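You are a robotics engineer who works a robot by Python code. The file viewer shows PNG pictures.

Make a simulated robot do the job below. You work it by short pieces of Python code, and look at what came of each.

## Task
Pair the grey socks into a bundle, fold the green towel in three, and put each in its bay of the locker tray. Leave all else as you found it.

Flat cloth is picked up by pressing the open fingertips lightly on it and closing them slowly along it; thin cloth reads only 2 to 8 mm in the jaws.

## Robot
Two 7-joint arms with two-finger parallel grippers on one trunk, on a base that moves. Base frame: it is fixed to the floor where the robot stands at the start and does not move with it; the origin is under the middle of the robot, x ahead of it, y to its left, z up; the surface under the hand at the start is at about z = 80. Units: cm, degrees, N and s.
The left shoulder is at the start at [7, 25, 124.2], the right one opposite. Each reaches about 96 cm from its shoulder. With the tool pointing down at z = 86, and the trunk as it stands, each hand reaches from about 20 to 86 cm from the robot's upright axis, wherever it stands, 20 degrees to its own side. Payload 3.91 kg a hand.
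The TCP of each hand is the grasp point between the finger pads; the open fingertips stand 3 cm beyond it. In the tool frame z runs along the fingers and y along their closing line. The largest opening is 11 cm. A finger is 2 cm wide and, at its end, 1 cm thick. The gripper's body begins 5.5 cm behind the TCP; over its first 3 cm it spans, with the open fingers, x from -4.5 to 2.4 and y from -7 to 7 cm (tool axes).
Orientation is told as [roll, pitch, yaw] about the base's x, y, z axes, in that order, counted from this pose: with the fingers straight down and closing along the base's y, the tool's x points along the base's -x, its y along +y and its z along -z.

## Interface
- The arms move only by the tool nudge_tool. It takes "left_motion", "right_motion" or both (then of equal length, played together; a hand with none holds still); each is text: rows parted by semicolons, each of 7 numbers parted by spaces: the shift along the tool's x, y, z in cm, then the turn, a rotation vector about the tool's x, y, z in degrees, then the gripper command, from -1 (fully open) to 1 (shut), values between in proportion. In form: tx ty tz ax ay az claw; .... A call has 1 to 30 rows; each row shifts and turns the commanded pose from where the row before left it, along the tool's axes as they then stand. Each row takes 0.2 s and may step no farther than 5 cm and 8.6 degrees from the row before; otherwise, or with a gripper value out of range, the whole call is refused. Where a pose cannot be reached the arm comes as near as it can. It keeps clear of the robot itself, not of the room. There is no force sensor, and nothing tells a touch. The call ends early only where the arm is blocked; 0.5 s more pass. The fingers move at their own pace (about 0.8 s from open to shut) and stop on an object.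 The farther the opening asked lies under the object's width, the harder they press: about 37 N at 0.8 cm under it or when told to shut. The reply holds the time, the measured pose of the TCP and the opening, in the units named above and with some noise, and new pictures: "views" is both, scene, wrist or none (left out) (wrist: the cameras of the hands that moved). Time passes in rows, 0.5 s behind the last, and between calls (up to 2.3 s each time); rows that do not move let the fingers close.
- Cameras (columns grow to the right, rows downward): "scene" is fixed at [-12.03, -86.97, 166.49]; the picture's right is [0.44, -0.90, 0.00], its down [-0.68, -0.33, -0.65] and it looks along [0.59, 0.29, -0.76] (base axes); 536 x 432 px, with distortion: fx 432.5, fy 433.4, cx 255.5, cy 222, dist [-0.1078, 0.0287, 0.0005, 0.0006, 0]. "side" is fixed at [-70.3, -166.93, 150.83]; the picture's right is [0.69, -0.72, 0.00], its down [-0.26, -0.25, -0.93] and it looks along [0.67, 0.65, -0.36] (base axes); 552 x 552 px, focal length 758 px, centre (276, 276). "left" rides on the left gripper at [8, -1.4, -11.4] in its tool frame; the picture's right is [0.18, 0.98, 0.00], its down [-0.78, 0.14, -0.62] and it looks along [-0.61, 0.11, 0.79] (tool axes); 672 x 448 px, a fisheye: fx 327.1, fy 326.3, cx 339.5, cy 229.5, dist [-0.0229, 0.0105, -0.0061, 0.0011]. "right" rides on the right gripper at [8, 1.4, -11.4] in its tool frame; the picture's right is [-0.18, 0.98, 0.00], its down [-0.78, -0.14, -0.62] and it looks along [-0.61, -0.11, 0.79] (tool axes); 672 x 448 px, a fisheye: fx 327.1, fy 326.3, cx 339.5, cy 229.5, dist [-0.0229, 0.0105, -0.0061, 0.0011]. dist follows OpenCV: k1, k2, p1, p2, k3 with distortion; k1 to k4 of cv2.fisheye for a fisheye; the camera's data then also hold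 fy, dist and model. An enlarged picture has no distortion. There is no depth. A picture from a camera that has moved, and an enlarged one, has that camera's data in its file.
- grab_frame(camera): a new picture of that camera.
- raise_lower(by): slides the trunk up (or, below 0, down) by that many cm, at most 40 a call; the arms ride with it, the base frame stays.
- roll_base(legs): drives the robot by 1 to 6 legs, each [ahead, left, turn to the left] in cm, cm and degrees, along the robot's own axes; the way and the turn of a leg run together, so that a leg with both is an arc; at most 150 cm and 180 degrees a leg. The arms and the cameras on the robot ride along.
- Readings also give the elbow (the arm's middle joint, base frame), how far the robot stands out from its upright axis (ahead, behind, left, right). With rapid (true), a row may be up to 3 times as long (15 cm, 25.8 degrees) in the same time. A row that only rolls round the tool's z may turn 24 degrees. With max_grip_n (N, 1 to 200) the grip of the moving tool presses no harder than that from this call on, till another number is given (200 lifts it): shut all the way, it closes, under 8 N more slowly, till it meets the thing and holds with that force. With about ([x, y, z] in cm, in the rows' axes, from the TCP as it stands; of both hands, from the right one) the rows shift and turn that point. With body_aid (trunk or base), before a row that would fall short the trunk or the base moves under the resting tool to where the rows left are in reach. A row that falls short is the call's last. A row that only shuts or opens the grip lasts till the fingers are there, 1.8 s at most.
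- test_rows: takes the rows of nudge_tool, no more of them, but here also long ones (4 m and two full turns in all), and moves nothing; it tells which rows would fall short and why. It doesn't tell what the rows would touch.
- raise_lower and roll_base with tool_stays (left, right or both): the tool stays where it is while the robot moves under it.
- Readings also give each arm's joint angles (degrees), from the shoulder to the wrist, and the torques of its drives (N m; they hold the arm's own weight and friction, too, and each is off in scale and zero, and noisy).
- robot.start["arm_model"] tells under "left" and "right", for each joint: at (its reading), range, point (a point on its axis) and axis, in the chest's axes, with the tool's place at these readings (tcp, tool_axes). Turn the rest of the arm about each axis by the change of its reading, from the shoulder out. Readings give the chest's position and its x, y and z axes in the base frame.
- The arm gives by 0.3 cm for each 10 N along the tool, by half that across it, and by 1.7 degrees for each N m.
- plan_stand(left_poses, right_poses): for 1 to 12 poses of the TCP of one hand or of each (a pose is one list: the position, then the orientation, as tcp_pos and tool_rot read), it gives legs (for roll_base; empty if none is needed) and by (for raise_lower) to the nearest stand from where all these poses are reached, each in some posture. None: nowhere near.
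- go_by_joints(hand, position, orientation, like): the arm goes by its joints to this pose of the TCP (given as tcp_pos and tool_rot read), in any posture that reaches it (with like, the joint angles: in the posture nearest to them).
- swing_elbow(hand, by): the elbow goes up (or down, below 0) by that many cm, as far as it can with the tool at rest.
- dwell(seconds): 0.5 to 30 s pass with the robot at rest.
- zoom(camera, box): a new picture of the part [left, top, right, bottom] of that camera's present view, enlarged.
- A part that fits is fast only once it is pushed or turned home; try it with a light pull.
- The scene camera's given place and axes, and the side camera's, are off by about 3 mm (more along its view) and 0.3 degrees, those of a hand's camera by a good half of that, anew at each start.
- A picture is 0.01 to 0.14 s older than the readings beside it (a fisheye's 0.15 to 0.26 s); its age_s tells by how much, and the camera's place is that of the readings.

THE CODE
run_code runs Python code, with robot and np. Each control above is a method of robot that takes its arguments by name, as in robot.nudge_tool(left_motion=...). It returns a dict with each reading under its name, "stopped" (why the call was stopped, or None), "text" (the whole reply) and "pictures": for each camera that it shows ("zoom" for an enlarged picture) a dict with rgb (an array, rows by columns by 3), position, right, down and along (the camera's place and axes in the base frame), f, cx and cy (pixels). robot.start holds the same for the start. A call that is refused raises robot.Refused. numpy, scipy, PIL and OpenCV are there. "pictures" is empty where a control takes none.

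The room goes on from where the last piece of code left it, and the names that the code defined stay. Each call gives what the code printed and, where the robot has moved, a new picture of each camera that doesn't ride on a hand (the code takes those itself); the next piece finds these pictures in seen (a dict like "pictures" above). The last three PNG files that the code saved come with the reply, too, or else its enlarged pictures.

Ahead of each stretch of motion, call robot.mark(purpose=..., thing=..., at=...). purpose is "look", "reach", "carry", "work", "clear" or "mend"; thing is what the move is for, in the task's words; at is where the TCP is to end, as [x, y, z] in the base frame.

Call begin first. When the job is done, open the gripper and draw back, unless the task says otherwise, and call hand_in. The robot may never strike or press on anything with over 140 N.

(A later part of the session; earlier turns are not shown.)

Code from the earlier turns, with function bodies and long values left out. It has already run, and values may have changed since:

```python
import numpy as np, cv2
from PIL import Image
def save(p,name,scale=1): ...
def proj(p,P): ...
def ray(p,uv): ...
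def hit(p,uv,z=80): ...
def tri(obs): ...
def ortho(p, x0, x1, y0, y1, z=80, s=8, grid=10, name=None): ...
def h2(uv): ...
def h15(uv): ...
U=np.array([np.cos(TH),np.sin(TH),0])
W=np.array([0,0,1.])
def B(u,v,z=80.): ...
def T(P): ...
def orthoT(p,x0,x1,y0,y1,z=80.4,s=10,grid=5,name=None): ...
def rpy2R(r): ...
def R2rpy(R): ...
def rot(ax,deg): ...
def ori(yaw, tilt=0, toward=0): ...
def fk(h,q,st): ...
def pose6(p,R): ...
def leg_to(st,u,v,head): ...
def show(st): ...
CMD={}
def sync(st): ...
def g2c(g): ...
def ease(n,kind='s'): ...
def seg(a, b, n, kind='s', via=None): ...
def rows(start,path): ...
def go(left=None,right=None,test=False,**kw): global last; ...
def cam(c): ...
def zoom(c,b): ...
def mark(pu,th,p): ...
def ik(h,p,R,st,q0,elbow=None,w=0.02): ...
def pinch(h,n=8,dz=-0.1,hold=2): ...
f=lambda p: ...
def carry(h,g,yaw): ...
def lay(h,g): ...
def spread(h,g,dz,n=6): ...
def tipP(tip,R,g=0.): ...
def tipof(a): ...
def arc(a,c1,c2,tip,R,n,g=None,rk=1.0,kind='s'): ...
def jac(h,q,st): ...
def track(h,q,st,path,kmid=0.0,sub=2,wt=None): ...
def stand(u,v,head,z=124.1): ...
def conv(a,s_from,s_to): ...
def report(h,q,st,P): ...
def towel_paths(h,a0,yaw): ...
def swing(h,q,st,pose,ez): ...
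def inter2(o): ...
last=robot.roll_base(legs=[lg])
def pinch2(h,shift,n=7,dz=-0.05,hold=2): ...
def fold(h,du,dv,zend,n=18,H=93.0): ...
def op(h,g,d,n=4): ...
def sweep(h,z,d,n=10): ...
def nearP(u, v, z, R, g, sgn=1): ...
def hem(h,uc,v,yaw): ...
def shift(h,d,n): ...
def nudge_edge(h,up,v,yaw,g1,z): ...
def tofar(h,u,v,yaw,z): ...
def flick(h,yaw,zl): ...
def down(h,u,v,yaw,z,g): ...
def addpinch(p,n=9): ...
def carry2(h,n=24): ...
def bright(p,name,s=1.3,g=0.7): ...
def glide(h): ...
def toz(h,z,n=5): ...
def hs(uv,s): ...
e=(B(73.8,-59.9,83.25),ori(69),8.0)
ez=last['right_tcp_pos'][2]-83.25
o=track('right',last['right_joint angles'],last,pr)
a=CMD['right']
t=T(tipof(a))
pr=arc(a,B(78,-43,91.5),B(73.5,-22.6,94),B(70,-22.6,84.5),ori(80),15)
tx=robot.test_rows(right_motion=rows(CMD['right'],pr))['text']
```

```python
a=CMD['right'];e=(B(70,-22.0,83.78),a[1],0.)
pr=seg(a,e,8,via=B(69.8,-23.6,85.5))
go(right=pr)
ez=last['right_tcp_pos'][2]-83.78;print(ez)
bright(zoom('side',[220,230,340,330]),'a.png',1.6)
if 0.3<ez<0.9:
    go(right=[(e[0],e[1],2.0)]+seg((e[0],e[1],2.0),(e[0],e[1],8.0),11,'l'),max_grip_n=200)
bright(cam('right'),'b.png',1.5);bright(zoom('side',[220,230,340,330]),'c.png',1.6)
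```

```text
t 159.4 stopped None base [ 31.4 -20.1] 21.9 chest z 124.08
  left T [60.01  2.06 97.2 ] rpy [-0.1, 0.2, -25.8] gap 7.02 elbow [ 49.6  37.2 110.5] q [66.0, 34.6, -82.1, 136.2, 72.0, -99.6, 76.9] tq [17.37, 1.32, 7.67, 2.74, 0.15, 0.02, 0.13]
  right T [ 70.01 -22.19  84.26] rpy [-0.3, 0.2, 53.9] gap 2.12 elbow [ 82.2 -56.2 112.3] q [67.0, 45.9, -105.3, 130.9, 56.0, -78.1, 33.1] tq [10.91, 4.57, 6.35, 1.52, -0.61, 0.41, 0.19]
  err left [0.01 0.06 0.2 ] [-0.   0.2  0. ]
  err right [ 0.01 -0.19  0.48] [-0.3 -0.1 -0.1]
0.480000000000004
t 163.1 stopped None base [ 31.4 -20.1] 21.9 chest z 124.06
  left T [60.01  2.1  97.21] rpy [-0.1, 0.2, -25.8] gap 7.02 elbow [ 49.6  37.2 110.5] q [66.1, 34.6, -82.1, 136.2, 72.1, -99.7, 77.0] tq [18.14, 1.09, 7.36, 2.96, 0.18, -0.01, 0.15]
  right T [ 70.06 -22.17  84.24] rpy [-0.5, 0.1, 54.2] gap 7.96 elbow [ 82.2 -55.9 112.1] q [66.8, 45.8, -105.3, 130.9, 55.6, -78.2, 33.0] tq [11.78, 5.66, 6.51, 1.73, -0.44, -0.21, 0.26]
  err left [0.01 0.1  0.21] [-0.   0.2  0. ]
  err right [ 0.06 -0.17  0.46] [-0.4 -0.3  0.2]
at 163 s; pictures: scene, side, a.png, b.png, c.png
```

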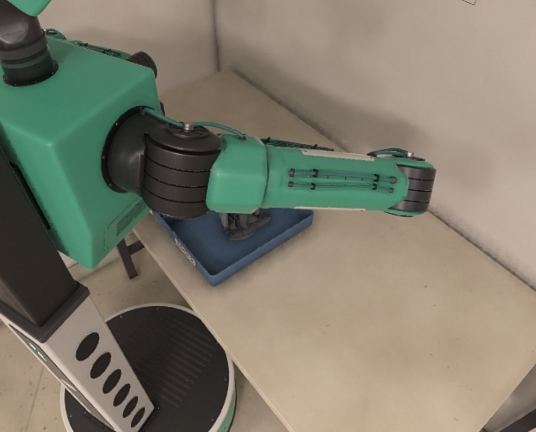

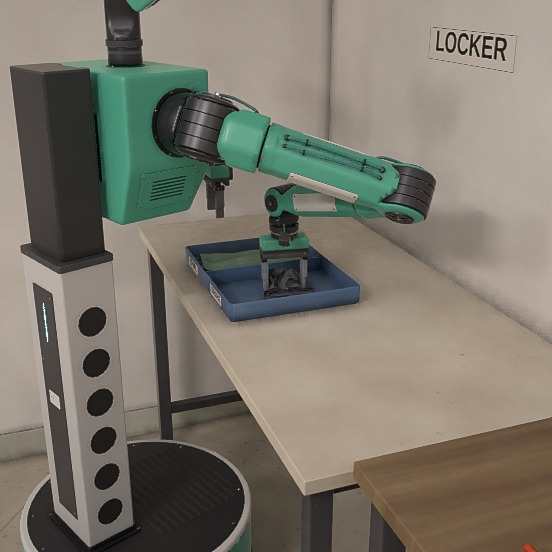

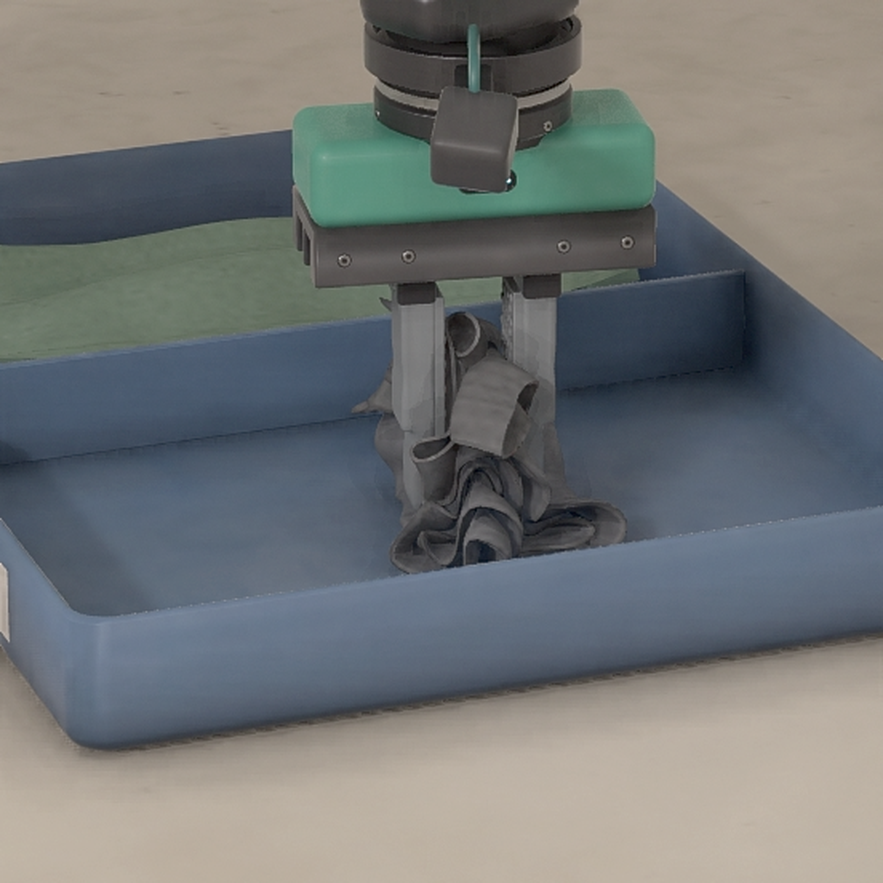

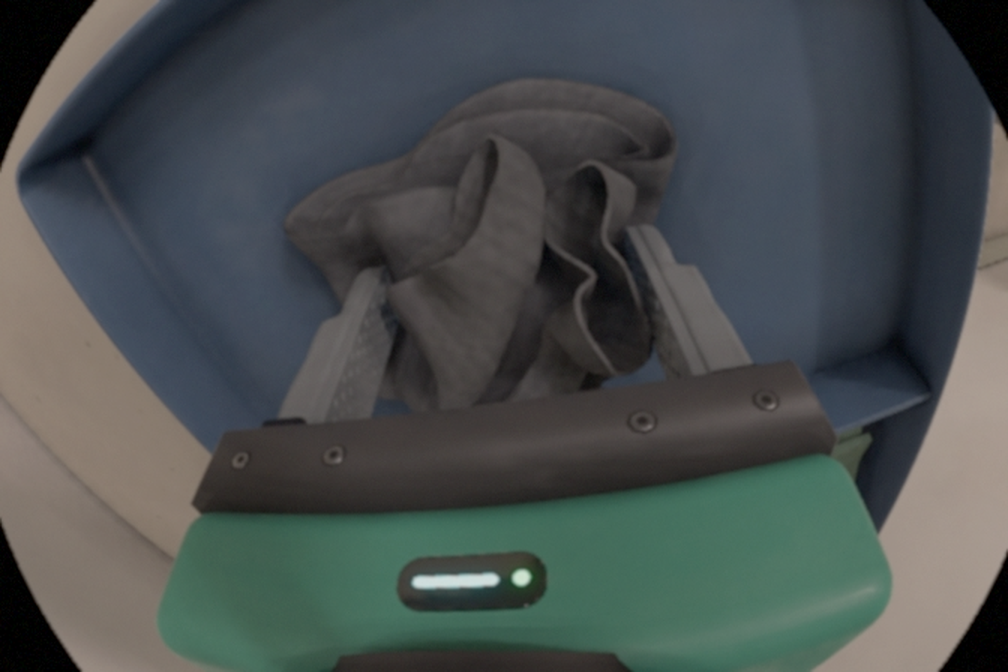

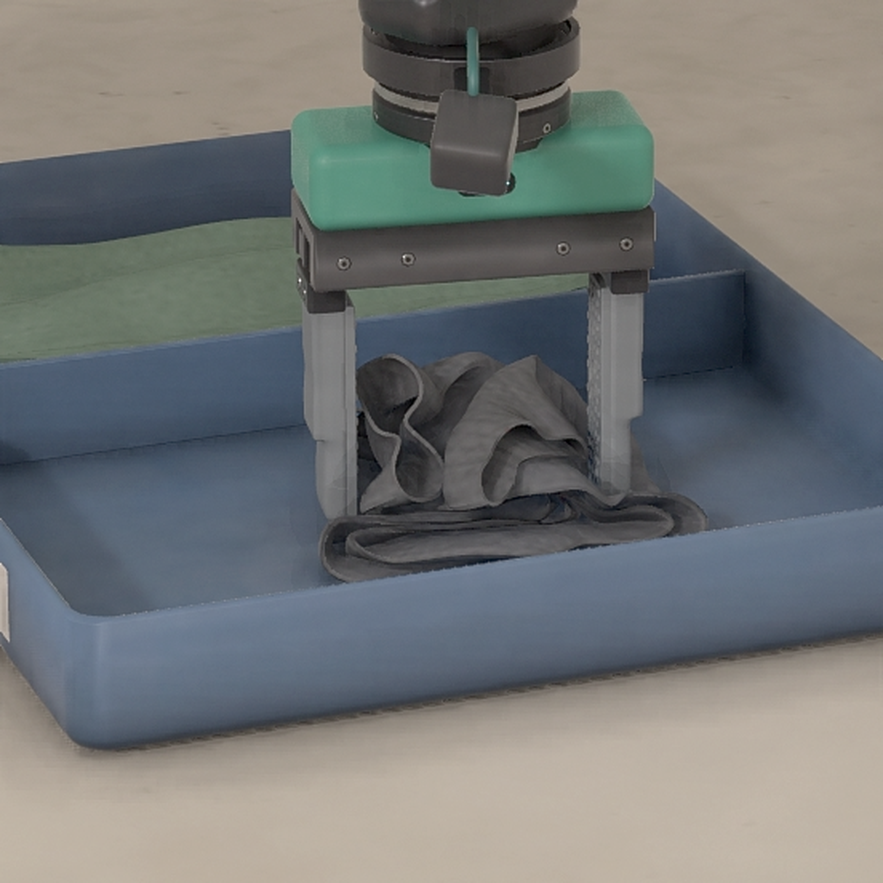

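```python
mark('clear','grey socks',B(74,-22,96))
a=CMD['right'];t=T(tipof(a));u=(a[0]+W*1.0,a[1],8.0)
pr=seg(a,u,2,'l')+arc(u,B(t[0],t[1],87),B(t[0]+.5,t[1],91),B(74,-21,93),a[1],8,g=11.)
tx=robot.test_rows(right_motion=rows(CMD['right'],pr))['text'];print(tx)
if 'every row' in tx: go(right=pr)
R10=cam('right');bright(R10,'a.png',1.5);zr=zoom('right',[230,10,470,220]);bright(zr,'b.png',1.4);zs=zoom('side',[240,235,330,325]);bright(zs,'c.png',1.6)
```

```text
every row is in reach
t 166.4 stopped None base [ 31.4 -20.1] 21.9 chest z 124.0
  left T [60.05  2.07 97.2 ] rpy [-0.1, 0.2, -25.8] gap 7.02 elbow [ 49.6  37.2 110.5] q [66.1, 34.6, -82.0, 136.3, 72.1, -99.7, 77.1] tq [18.08, 1.43, 7.46, 2.8, 0.1, -0.02, 0.23]
  right T [ 74.06 -21.1   96.08] rpy [0.0, -0.3, 54.2] gap 10.78 elbow [ 83.3 -56.9 118.9] q [79.4, 48.6, -95.7, 134.0, 75.1, -85.1, 28.3] tq [14.11, 4.2, 9.27, 1.52, -0.31, -0.22, 0.28]
  err left [0.05 0.07 0.2 ] [-0.   0.2  0. ]
  err right [ 0.06 -0.1   0.08] [ 0.2 -0.2  0.2]
at 166 s; pictures: scene, side, a.png, b.png, c.png
```

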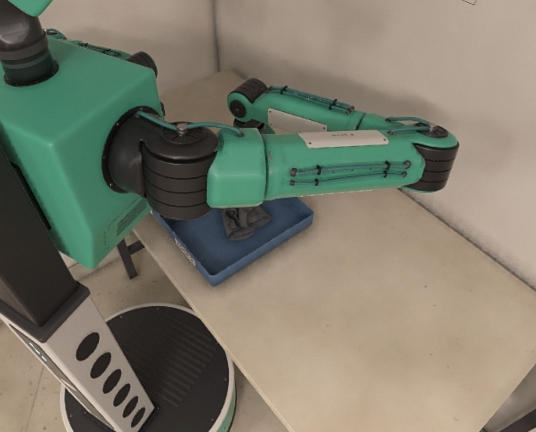

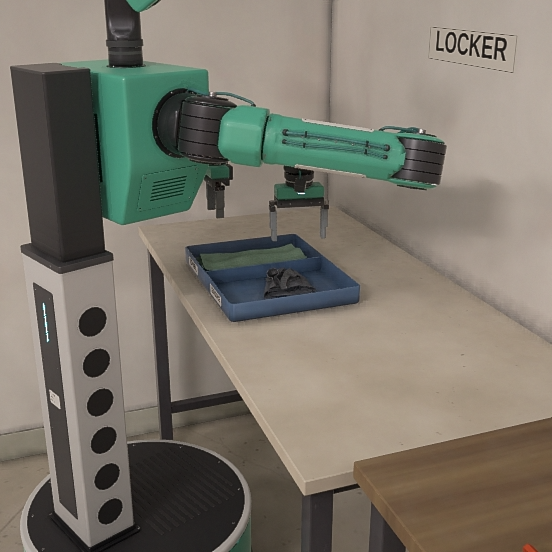

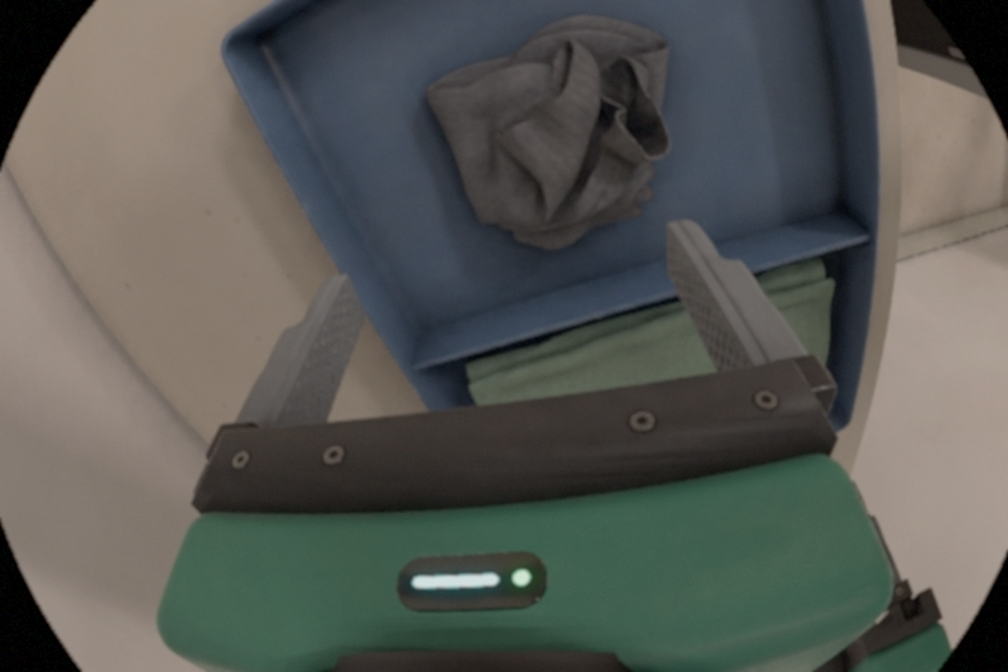

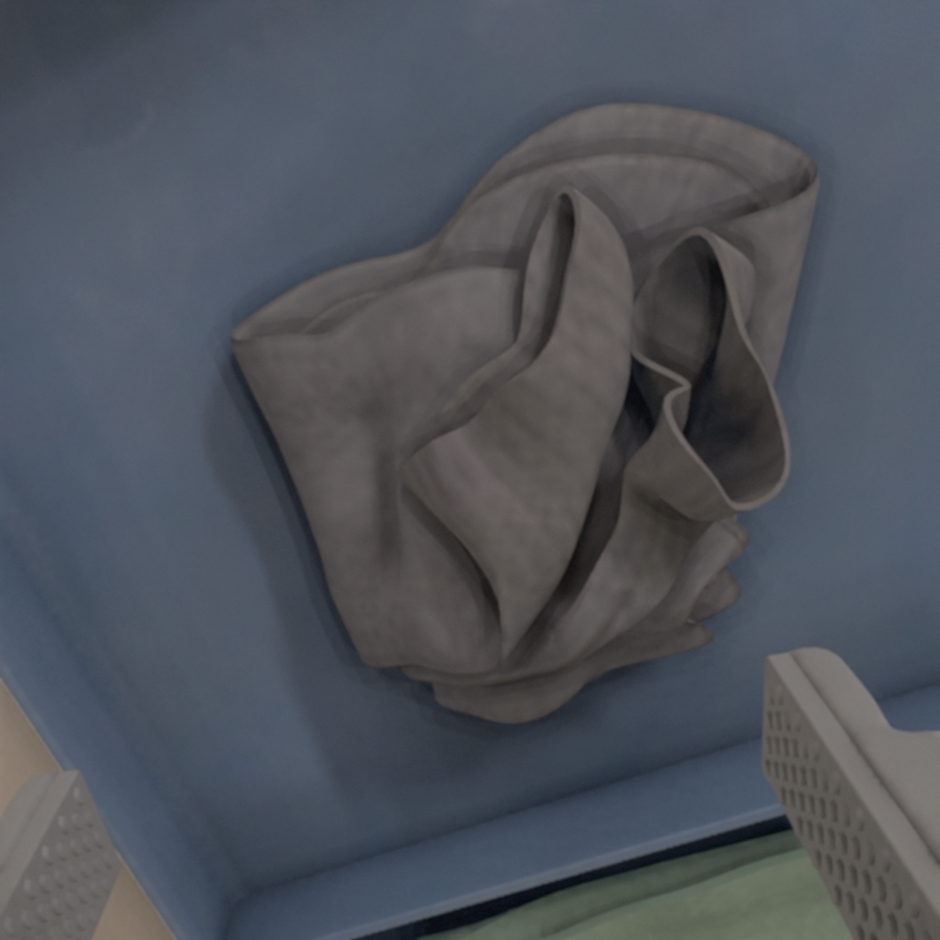

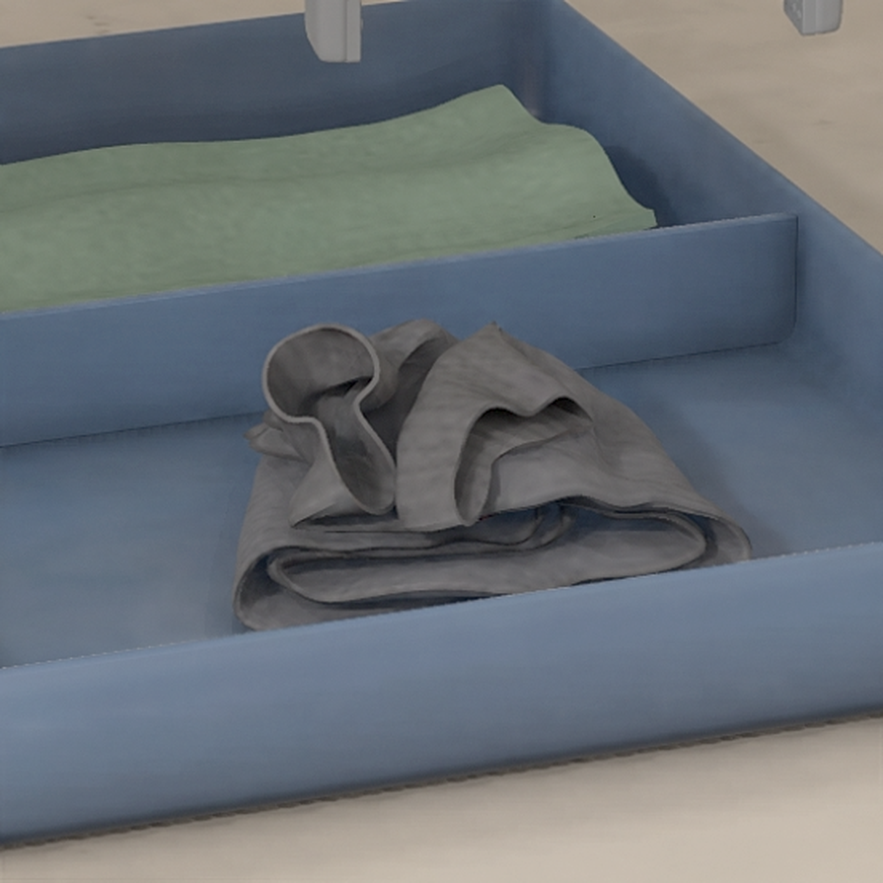

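```python
for n,(a,b) in{'B cuff -v tip':((697,232),(385,512)),'B cuff +v end':((740,510),(325,325)),'B kink':((688,385),(360,400)),'A -v tip':((568,190),(470,522)),'A corner':((403,462),(590,410)),'A peak':((503,660),(494,322)),'far fold':((233,338),(750,555)),'near fold':((818,178),(235,610))}.items():
    X,r=tri([(zr,hs(a,1.4)),(zs,hs(b,1.6))]);print(n,T(X).round(1),np.array(r).tolist())
def br(a): return (255*(a/255.)**.7).astype(np.uint8)
Image.fromarray(br(np.hstack([orthoT(zr,58,82,-34,-10,z=81,s=24,grid=2),orthoT(zr,58,82,-34,-10,z=84,s=24,grid=2)]))).save('a.png')
L10=cam('left');Image.fromarray(br(np.hstack([orthoT(L10,50,88,-36,12,z=82,s=14,grid=2),orthoT(R10,50,88,-36,12,z=82,s=14,grid=2)]))).save('b.png')
bright(zoom('left',[10,110,230,330]),'c.png',1.3)
```

```text
B cuff -v tip [ 67.2 -25.7  83.7] [[-15.0, -1.9], [-10.4, -2.8]]
B cuff +v end [ 67.6 -21.2  86.8] [[-5.1, -1.1], [-3.4, -1.4]]
B kink [ 67.8 -23.4  85.5] [[-0.7, -0.1], [-0.5, -0.3]]
A -v tip [ 69.1 -27.1  83.6] [[-5.2, -0.4], [-3.7, -0.7]]
A corner [ 73.7 -23.8  84.6] [[-1.0, -0.0], [-0.8, -0.2]]
A peak [ 72.9 -19.2  85.4] [[-0.8, -0.1], [-0.7, -0.3]]
far fold [ 76.6 -26.9  81.5] [[-1.4, 0.0], [-1.1, -0.0]]
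near fold [ 63.9 -25.3  81.3] [[-1.7, -0.2], [-1.3, -0.6]]
at 166 s; pictures: a.png, b.png, c.png
```

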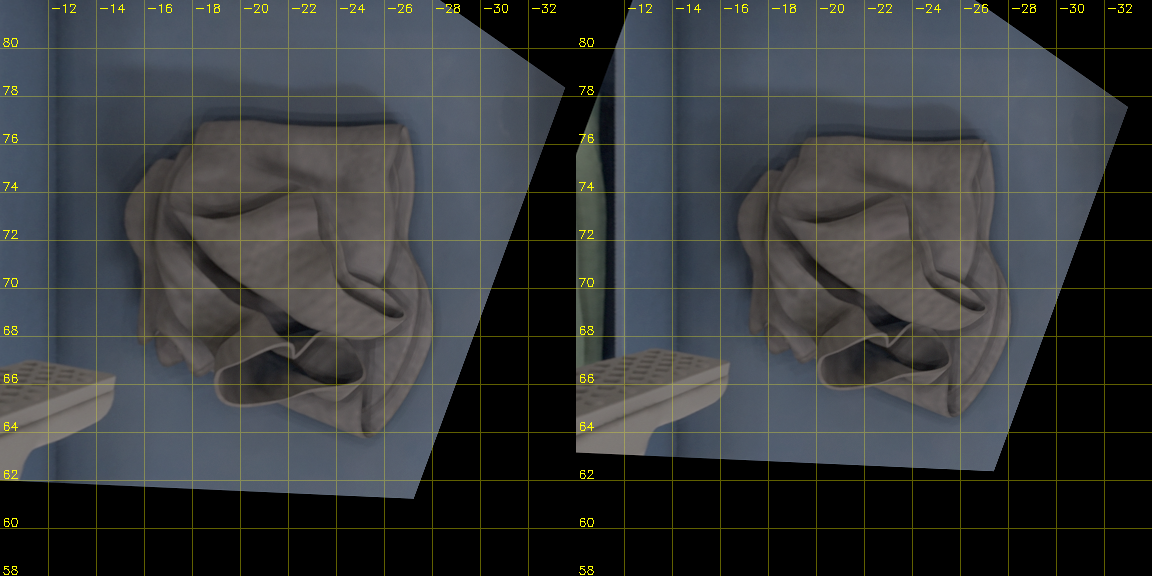

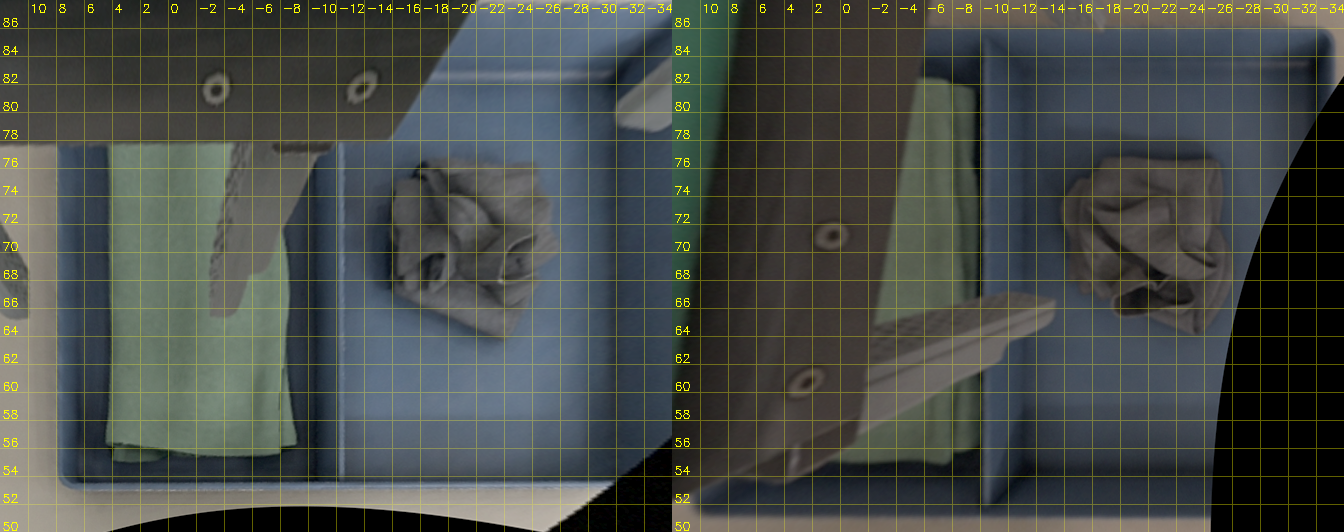

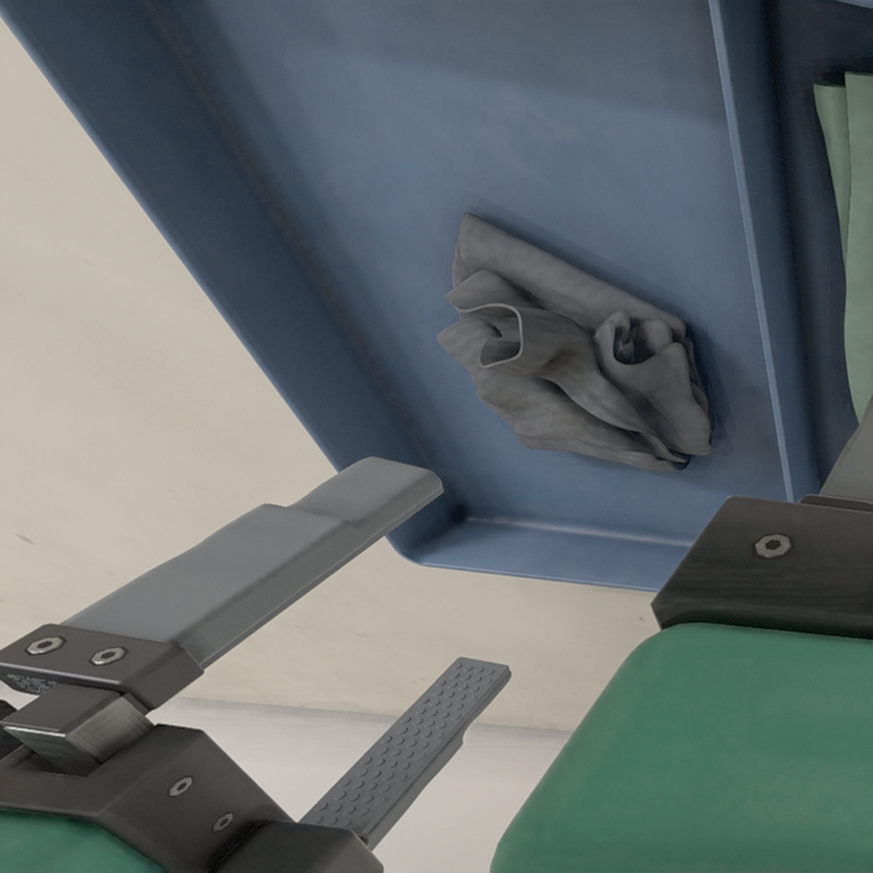

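```python
from scipy.interpolate import CubicSpline
mark('work','grey socks',B(66.3,-22.3,85.8))
a=CMD['right'];R=ori(62)
s=tipP(B(75.5,-24.9,83.8),R,0.)
pr=arc(a,B(75,-23,91),B(75.8,-25.1,88),tipof(s),R,8,g=0.)
pr=[(p[0],p[1],max(0.,11-2.4*(i+1))) for i,p in enumerate(pr)]
K=np.array([(75.5,-24.9,83.8),(74.5,-24.3,83.8),(73.6,-23.7,84.2),(72.7,-23.1,85.0),(71.7,-22.5,85.6),(70.5,-22.0,85.8),(69.2,-21.9,85.6),(68.0,-22.0,85.0),(67.1,-22.2,84.2),(66.5,-22.4,83.3),(66.3,-22.4,82.6),(66.3,-22.4,82.4)])
pr+=[tipP(B(*k),R,0.) for k in K[1:]]
tx=robot.test_rows(right_motion=rows(CMD['right'],pr))['text'];print(tx)
if 'every row' in tx: go(right=pr)
bright(cam('right'),'a.png',1.5);bright(zoom('left',[10,110,230,330]),'b.png',1.3);zs=zoom('side',[240,235,330,325]);bright(zs,'c.png',1.6)
```

```text
every row is in reach
t 170.5 stopped None base [ 31.4 -20.1] 21.9 chest z 123.96
  left T [60.04  2.08 97.2 ] rpy [-0.1, 0.2, -25.8] gap 7.02 elbow [ 49.6  37.2 110.5] q [66.2, 34.6, -82.0, 136.3, 72.2, -99.7, 77.0] tq [17.96, 1.05, 7.49, 2.83, 0.15, 0.02, 0.16]
  right T [ 66.31 -22.42  85.43] rpy [0.0, -0.5, 36.2] gap 0.0 elbow [ 81.7 -55.6 110.9] q [64.2, 45.1, -104.3, 136.5, 53.0, -82.0, 56.2] tq [11.94, 5.28, 7.43, 3.99, -0.38, -0.18, 0.25]
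  err left [0.04 0.08 0.2 ] [-0.   0.2  0. ]
  err right [ 0.01 -0.02  0.03] [ 0.3 -0.4  0.2]
at 171 s; pictures: scene, side, a.png, b.png, c.png
```

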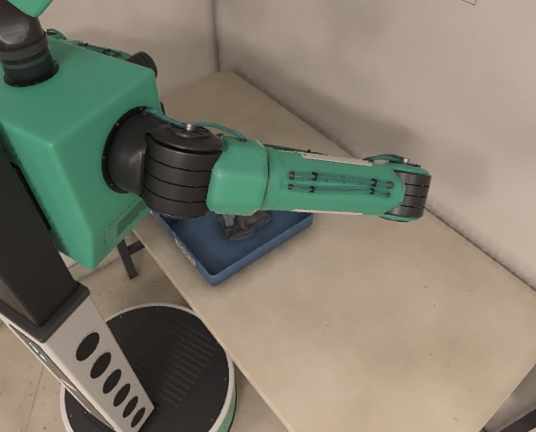

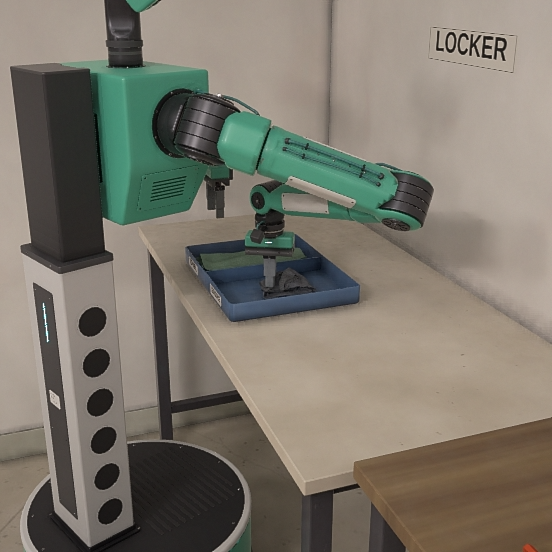

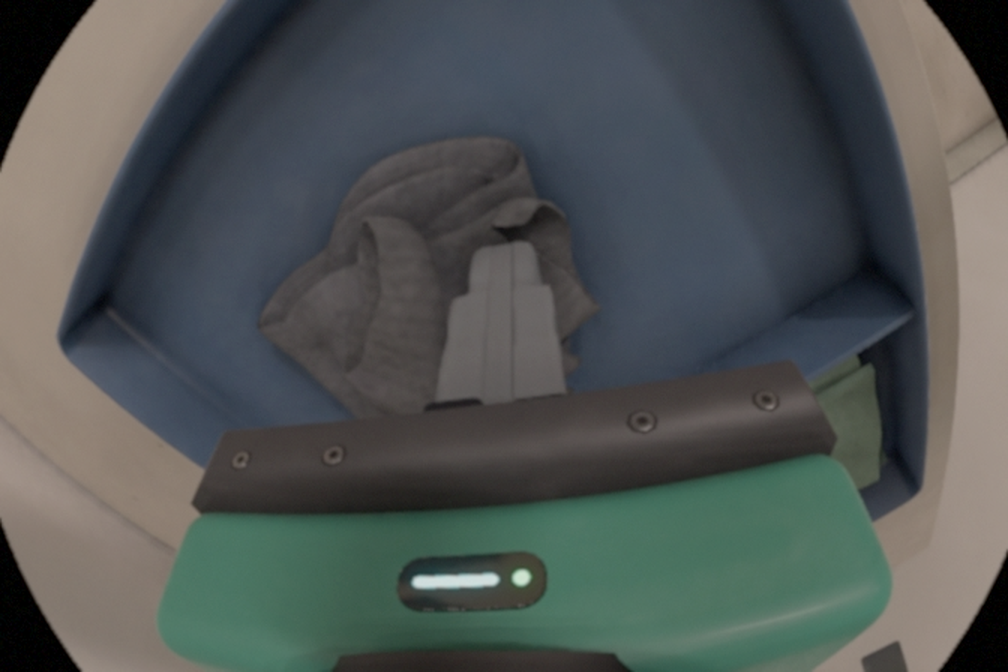

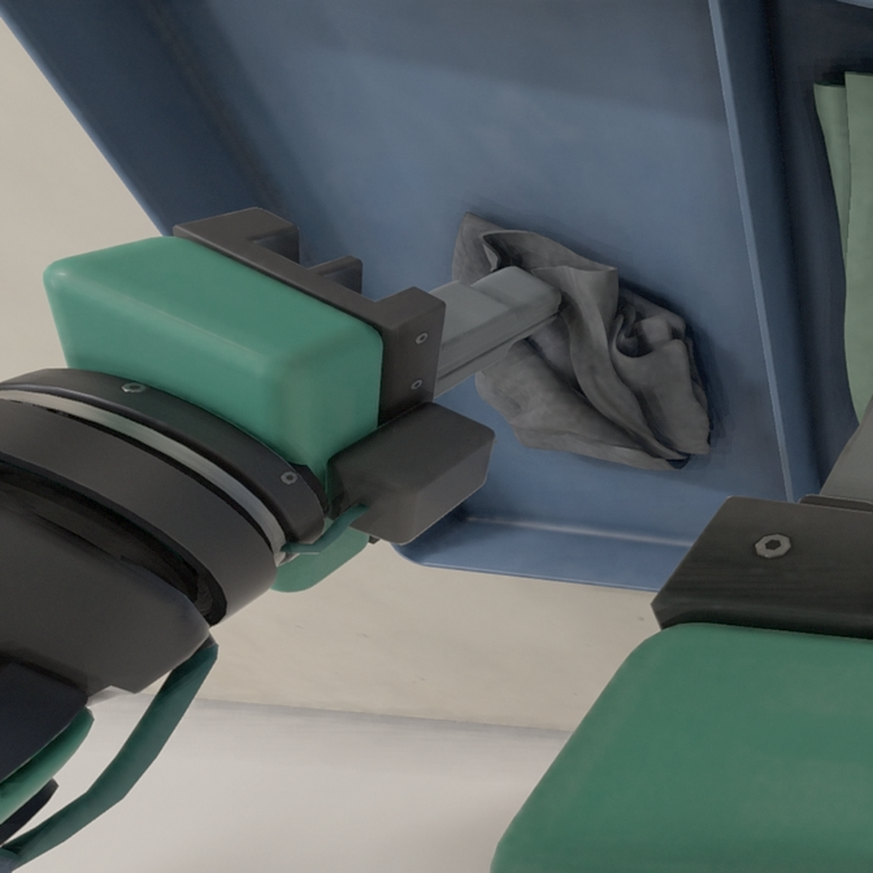

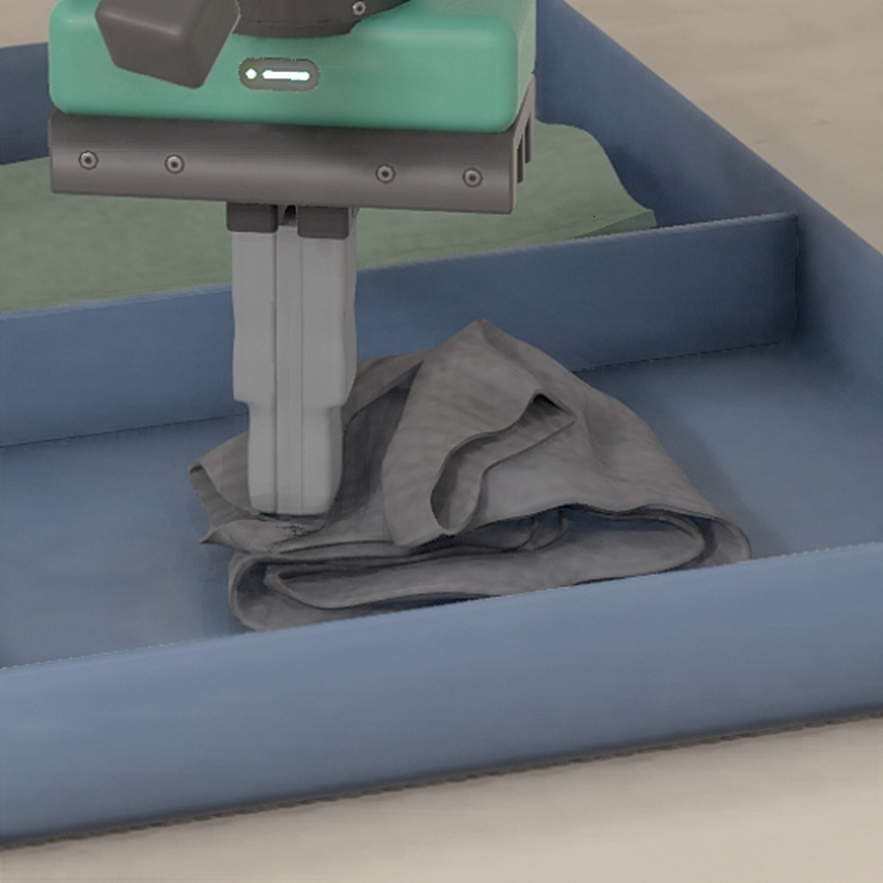

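```python
mark('mend','grey socks',B(73.5,-24,91))
a=CMD['right']
pr=arc(a,B(66.3,-22.4,89),B(71,-23.5,90),B(73.5,-24,88),a[1],8,g=4.)
go(right=pr)
zr=zoom('right',[210,20,470,240]);bright(zr,'a.png',1.4);zl=zoom('left',[70,120,230,280]);bright(zl,'b.png',1.3);zs=zoom('side',[240,235,330,325]);bright(zs,'c.png',1.6)
```

```text
t 172.5 stopped None base [ 31.4 -20.1] 21.9 chest z 124.05
  left T [60.06  2.08 97.2 ] rpy [-0.1, 0.2, -25.8] gap 7.02 elbow [ 49.6  37.2 110.5] q [66.1, 34.6, -82.1, 136.3, 72.1, -99.7, 77.0] tq [18.0, 0.9, 7.9, 2.93, 0.18, 0.05, 0.13]
  right T [ 73.52 -24.1   91.01] rpy [0.1, 0.0, 36.4] gap 4.0 elbow [ 81.1 -60.  116.5] q [72.6, 53.0, -98.4, 134.2, 66.6, -81.6, 43.4] tq [12.45, 5.64, 8.62, 2.7, -0.44, -0.15, 0.25]
  err left [0.06 0.08 0.2 ] [-0.   0.2  0. ]
  err right [ 0.02 -0.1   0.01] [0.1 0.1 0.4]
at 173 s; pictures: scene, side, a.png, b.png, c.png
```

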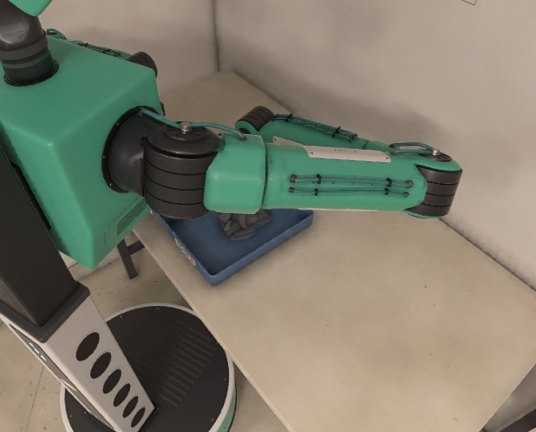

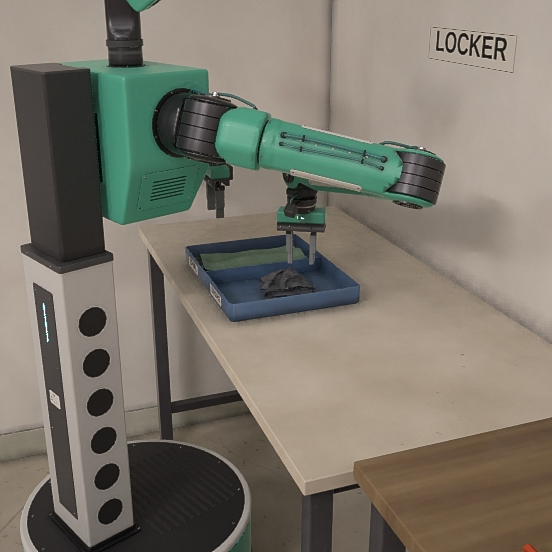

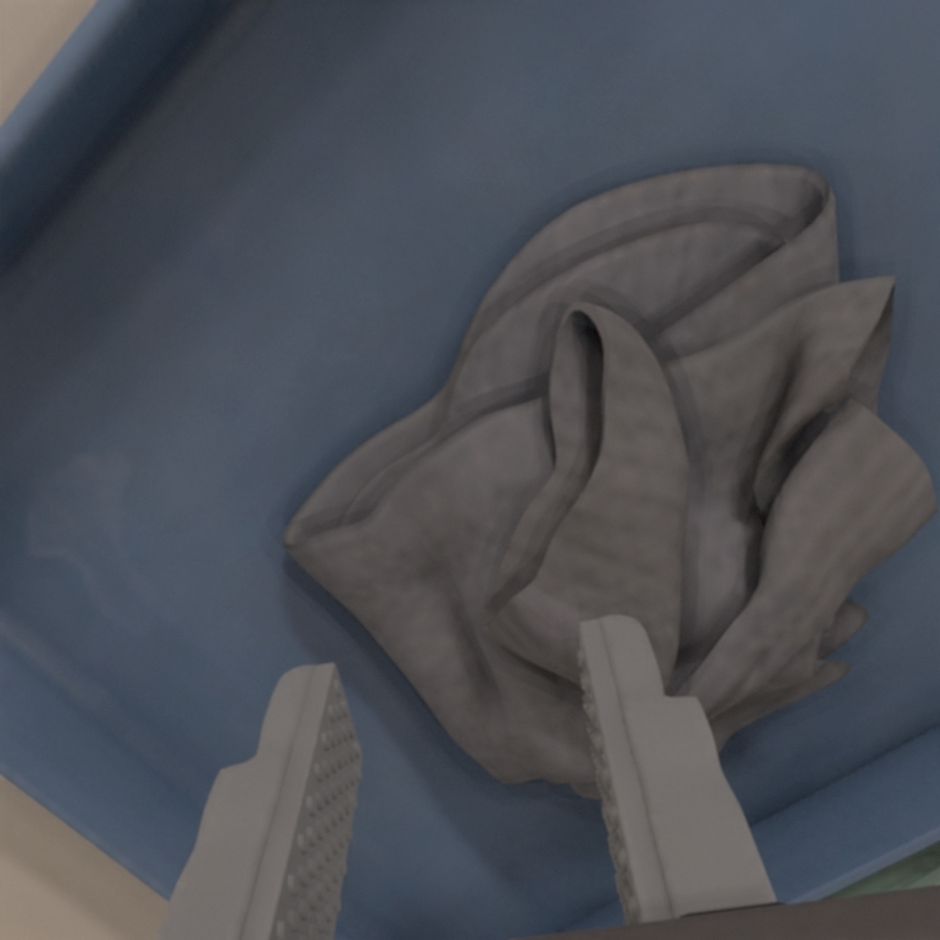

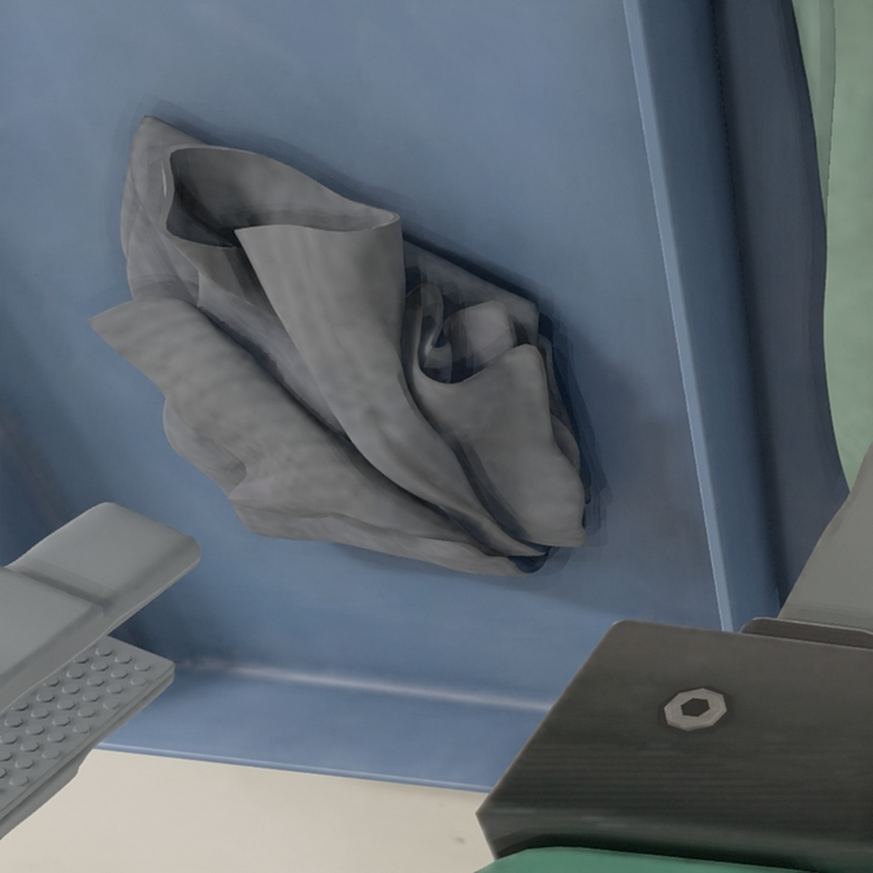

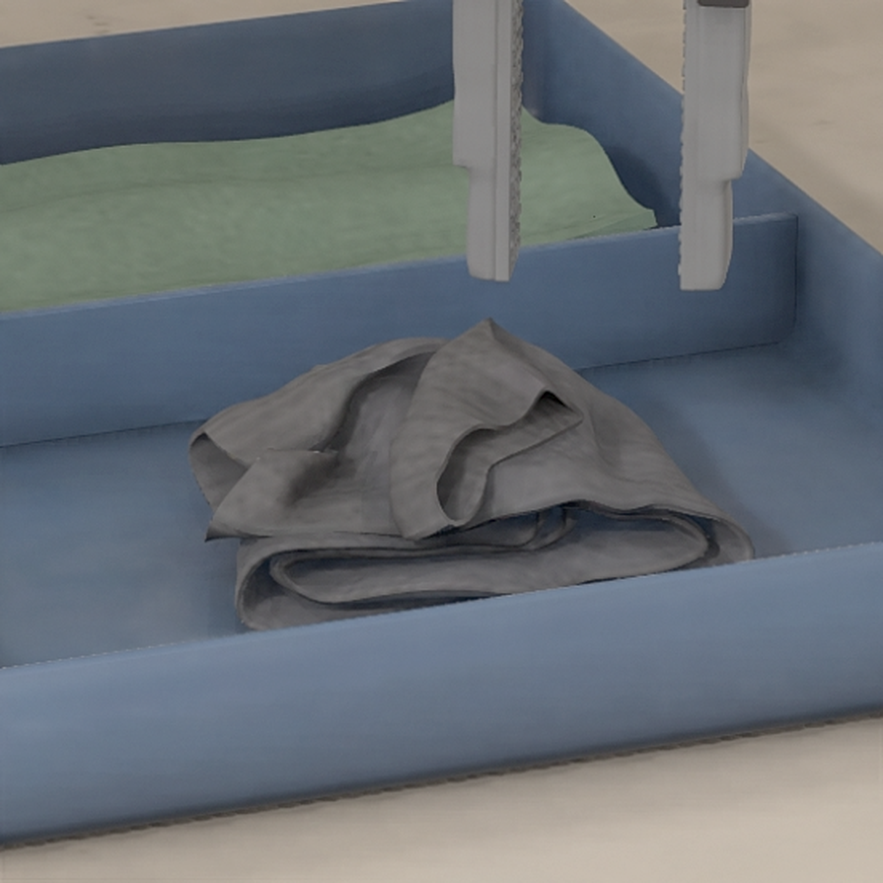

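```python
mark('mend','grey socks',B(64,-20,86.5))
R=ori(62,15,152);g=6.5
def trail(u,v,z):
    y=R[:,1]*np.sign(R[:,1]@(-U));return tipP(B(u,v,z)+y*(g/2+.5),R,g)
a=CMD['right'];s=trail(75.5,-24.4,83.45);ts=T(tipof(s))
pr=arc(a,B(73.5,-24,87.5),B(ts[0]+.3,ts[1]-.1,86.5),tipof(s),R,6,g=g,rk=1.5)
for k in[(74.7,-24.0,83.4),(73.8,-23.5,83.4),(72.9,-23.0,83.5),(72,-22.6,83.6),(71.1,-22.2,83.7),(70.2,-21.9,83.7),(69.3,-21.8,83.6),(68.4,-21.8,83.4),(67.6,-21.9,83.1),(67.0,-22.0,82.8)]: pr.append(trail(*k))
tx=robot.test_rows(right_motion=rows(CMD['right'],pr))['text'];print(tx)
if 'every row' in tx: go(right=pr)
zr=zoom('right',[180,40,480,300]);bright(zr,'a.png',1.4);zl=zoom('left',[70,110,230,280]);bright(zl,'b.png',1.3);zs=zoom('side',[235,235,325,325]);bright(zs,'c.png',1.6)
```

```text
every row is in reach
t 176.1 stopped None base [ 31.4 -20.1] 21.9 chest z 124.0
  left T [60.04  2.08 97.2 ] rpy [-0.1, 0.2, -25.8] gap 7.02 elbow [ 49.6  37.2 110.5] q [66.1, 34.6, -82.0, 136.3, 72.2, -99.7, 77.0] tq [17.94, 1.16, 7.15, 2.36, 0.21, 0.07, 0.2]
  right T [ 64.56 -20.82  86.64] rpy [15.0, -0.3, 36.0] gap 6.49 elbow [ 81.  -57.8 111.3] q [63.1, 48.5, -99.8, 135.0, 65.6, -71.0, 48.0] tq [11.4, 6.32, 7.73, 3.65, -0.2, 0.14, 0.18]
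  err left [0.04 0.08 0.2 ] [-0.   0.2  0. ]
  err right [ 0.08 -0.16 -0.03] [ 0.2 -0.2  0. ]
at 176 s; pictures: scene, side, a.png, b.png, c.png
```

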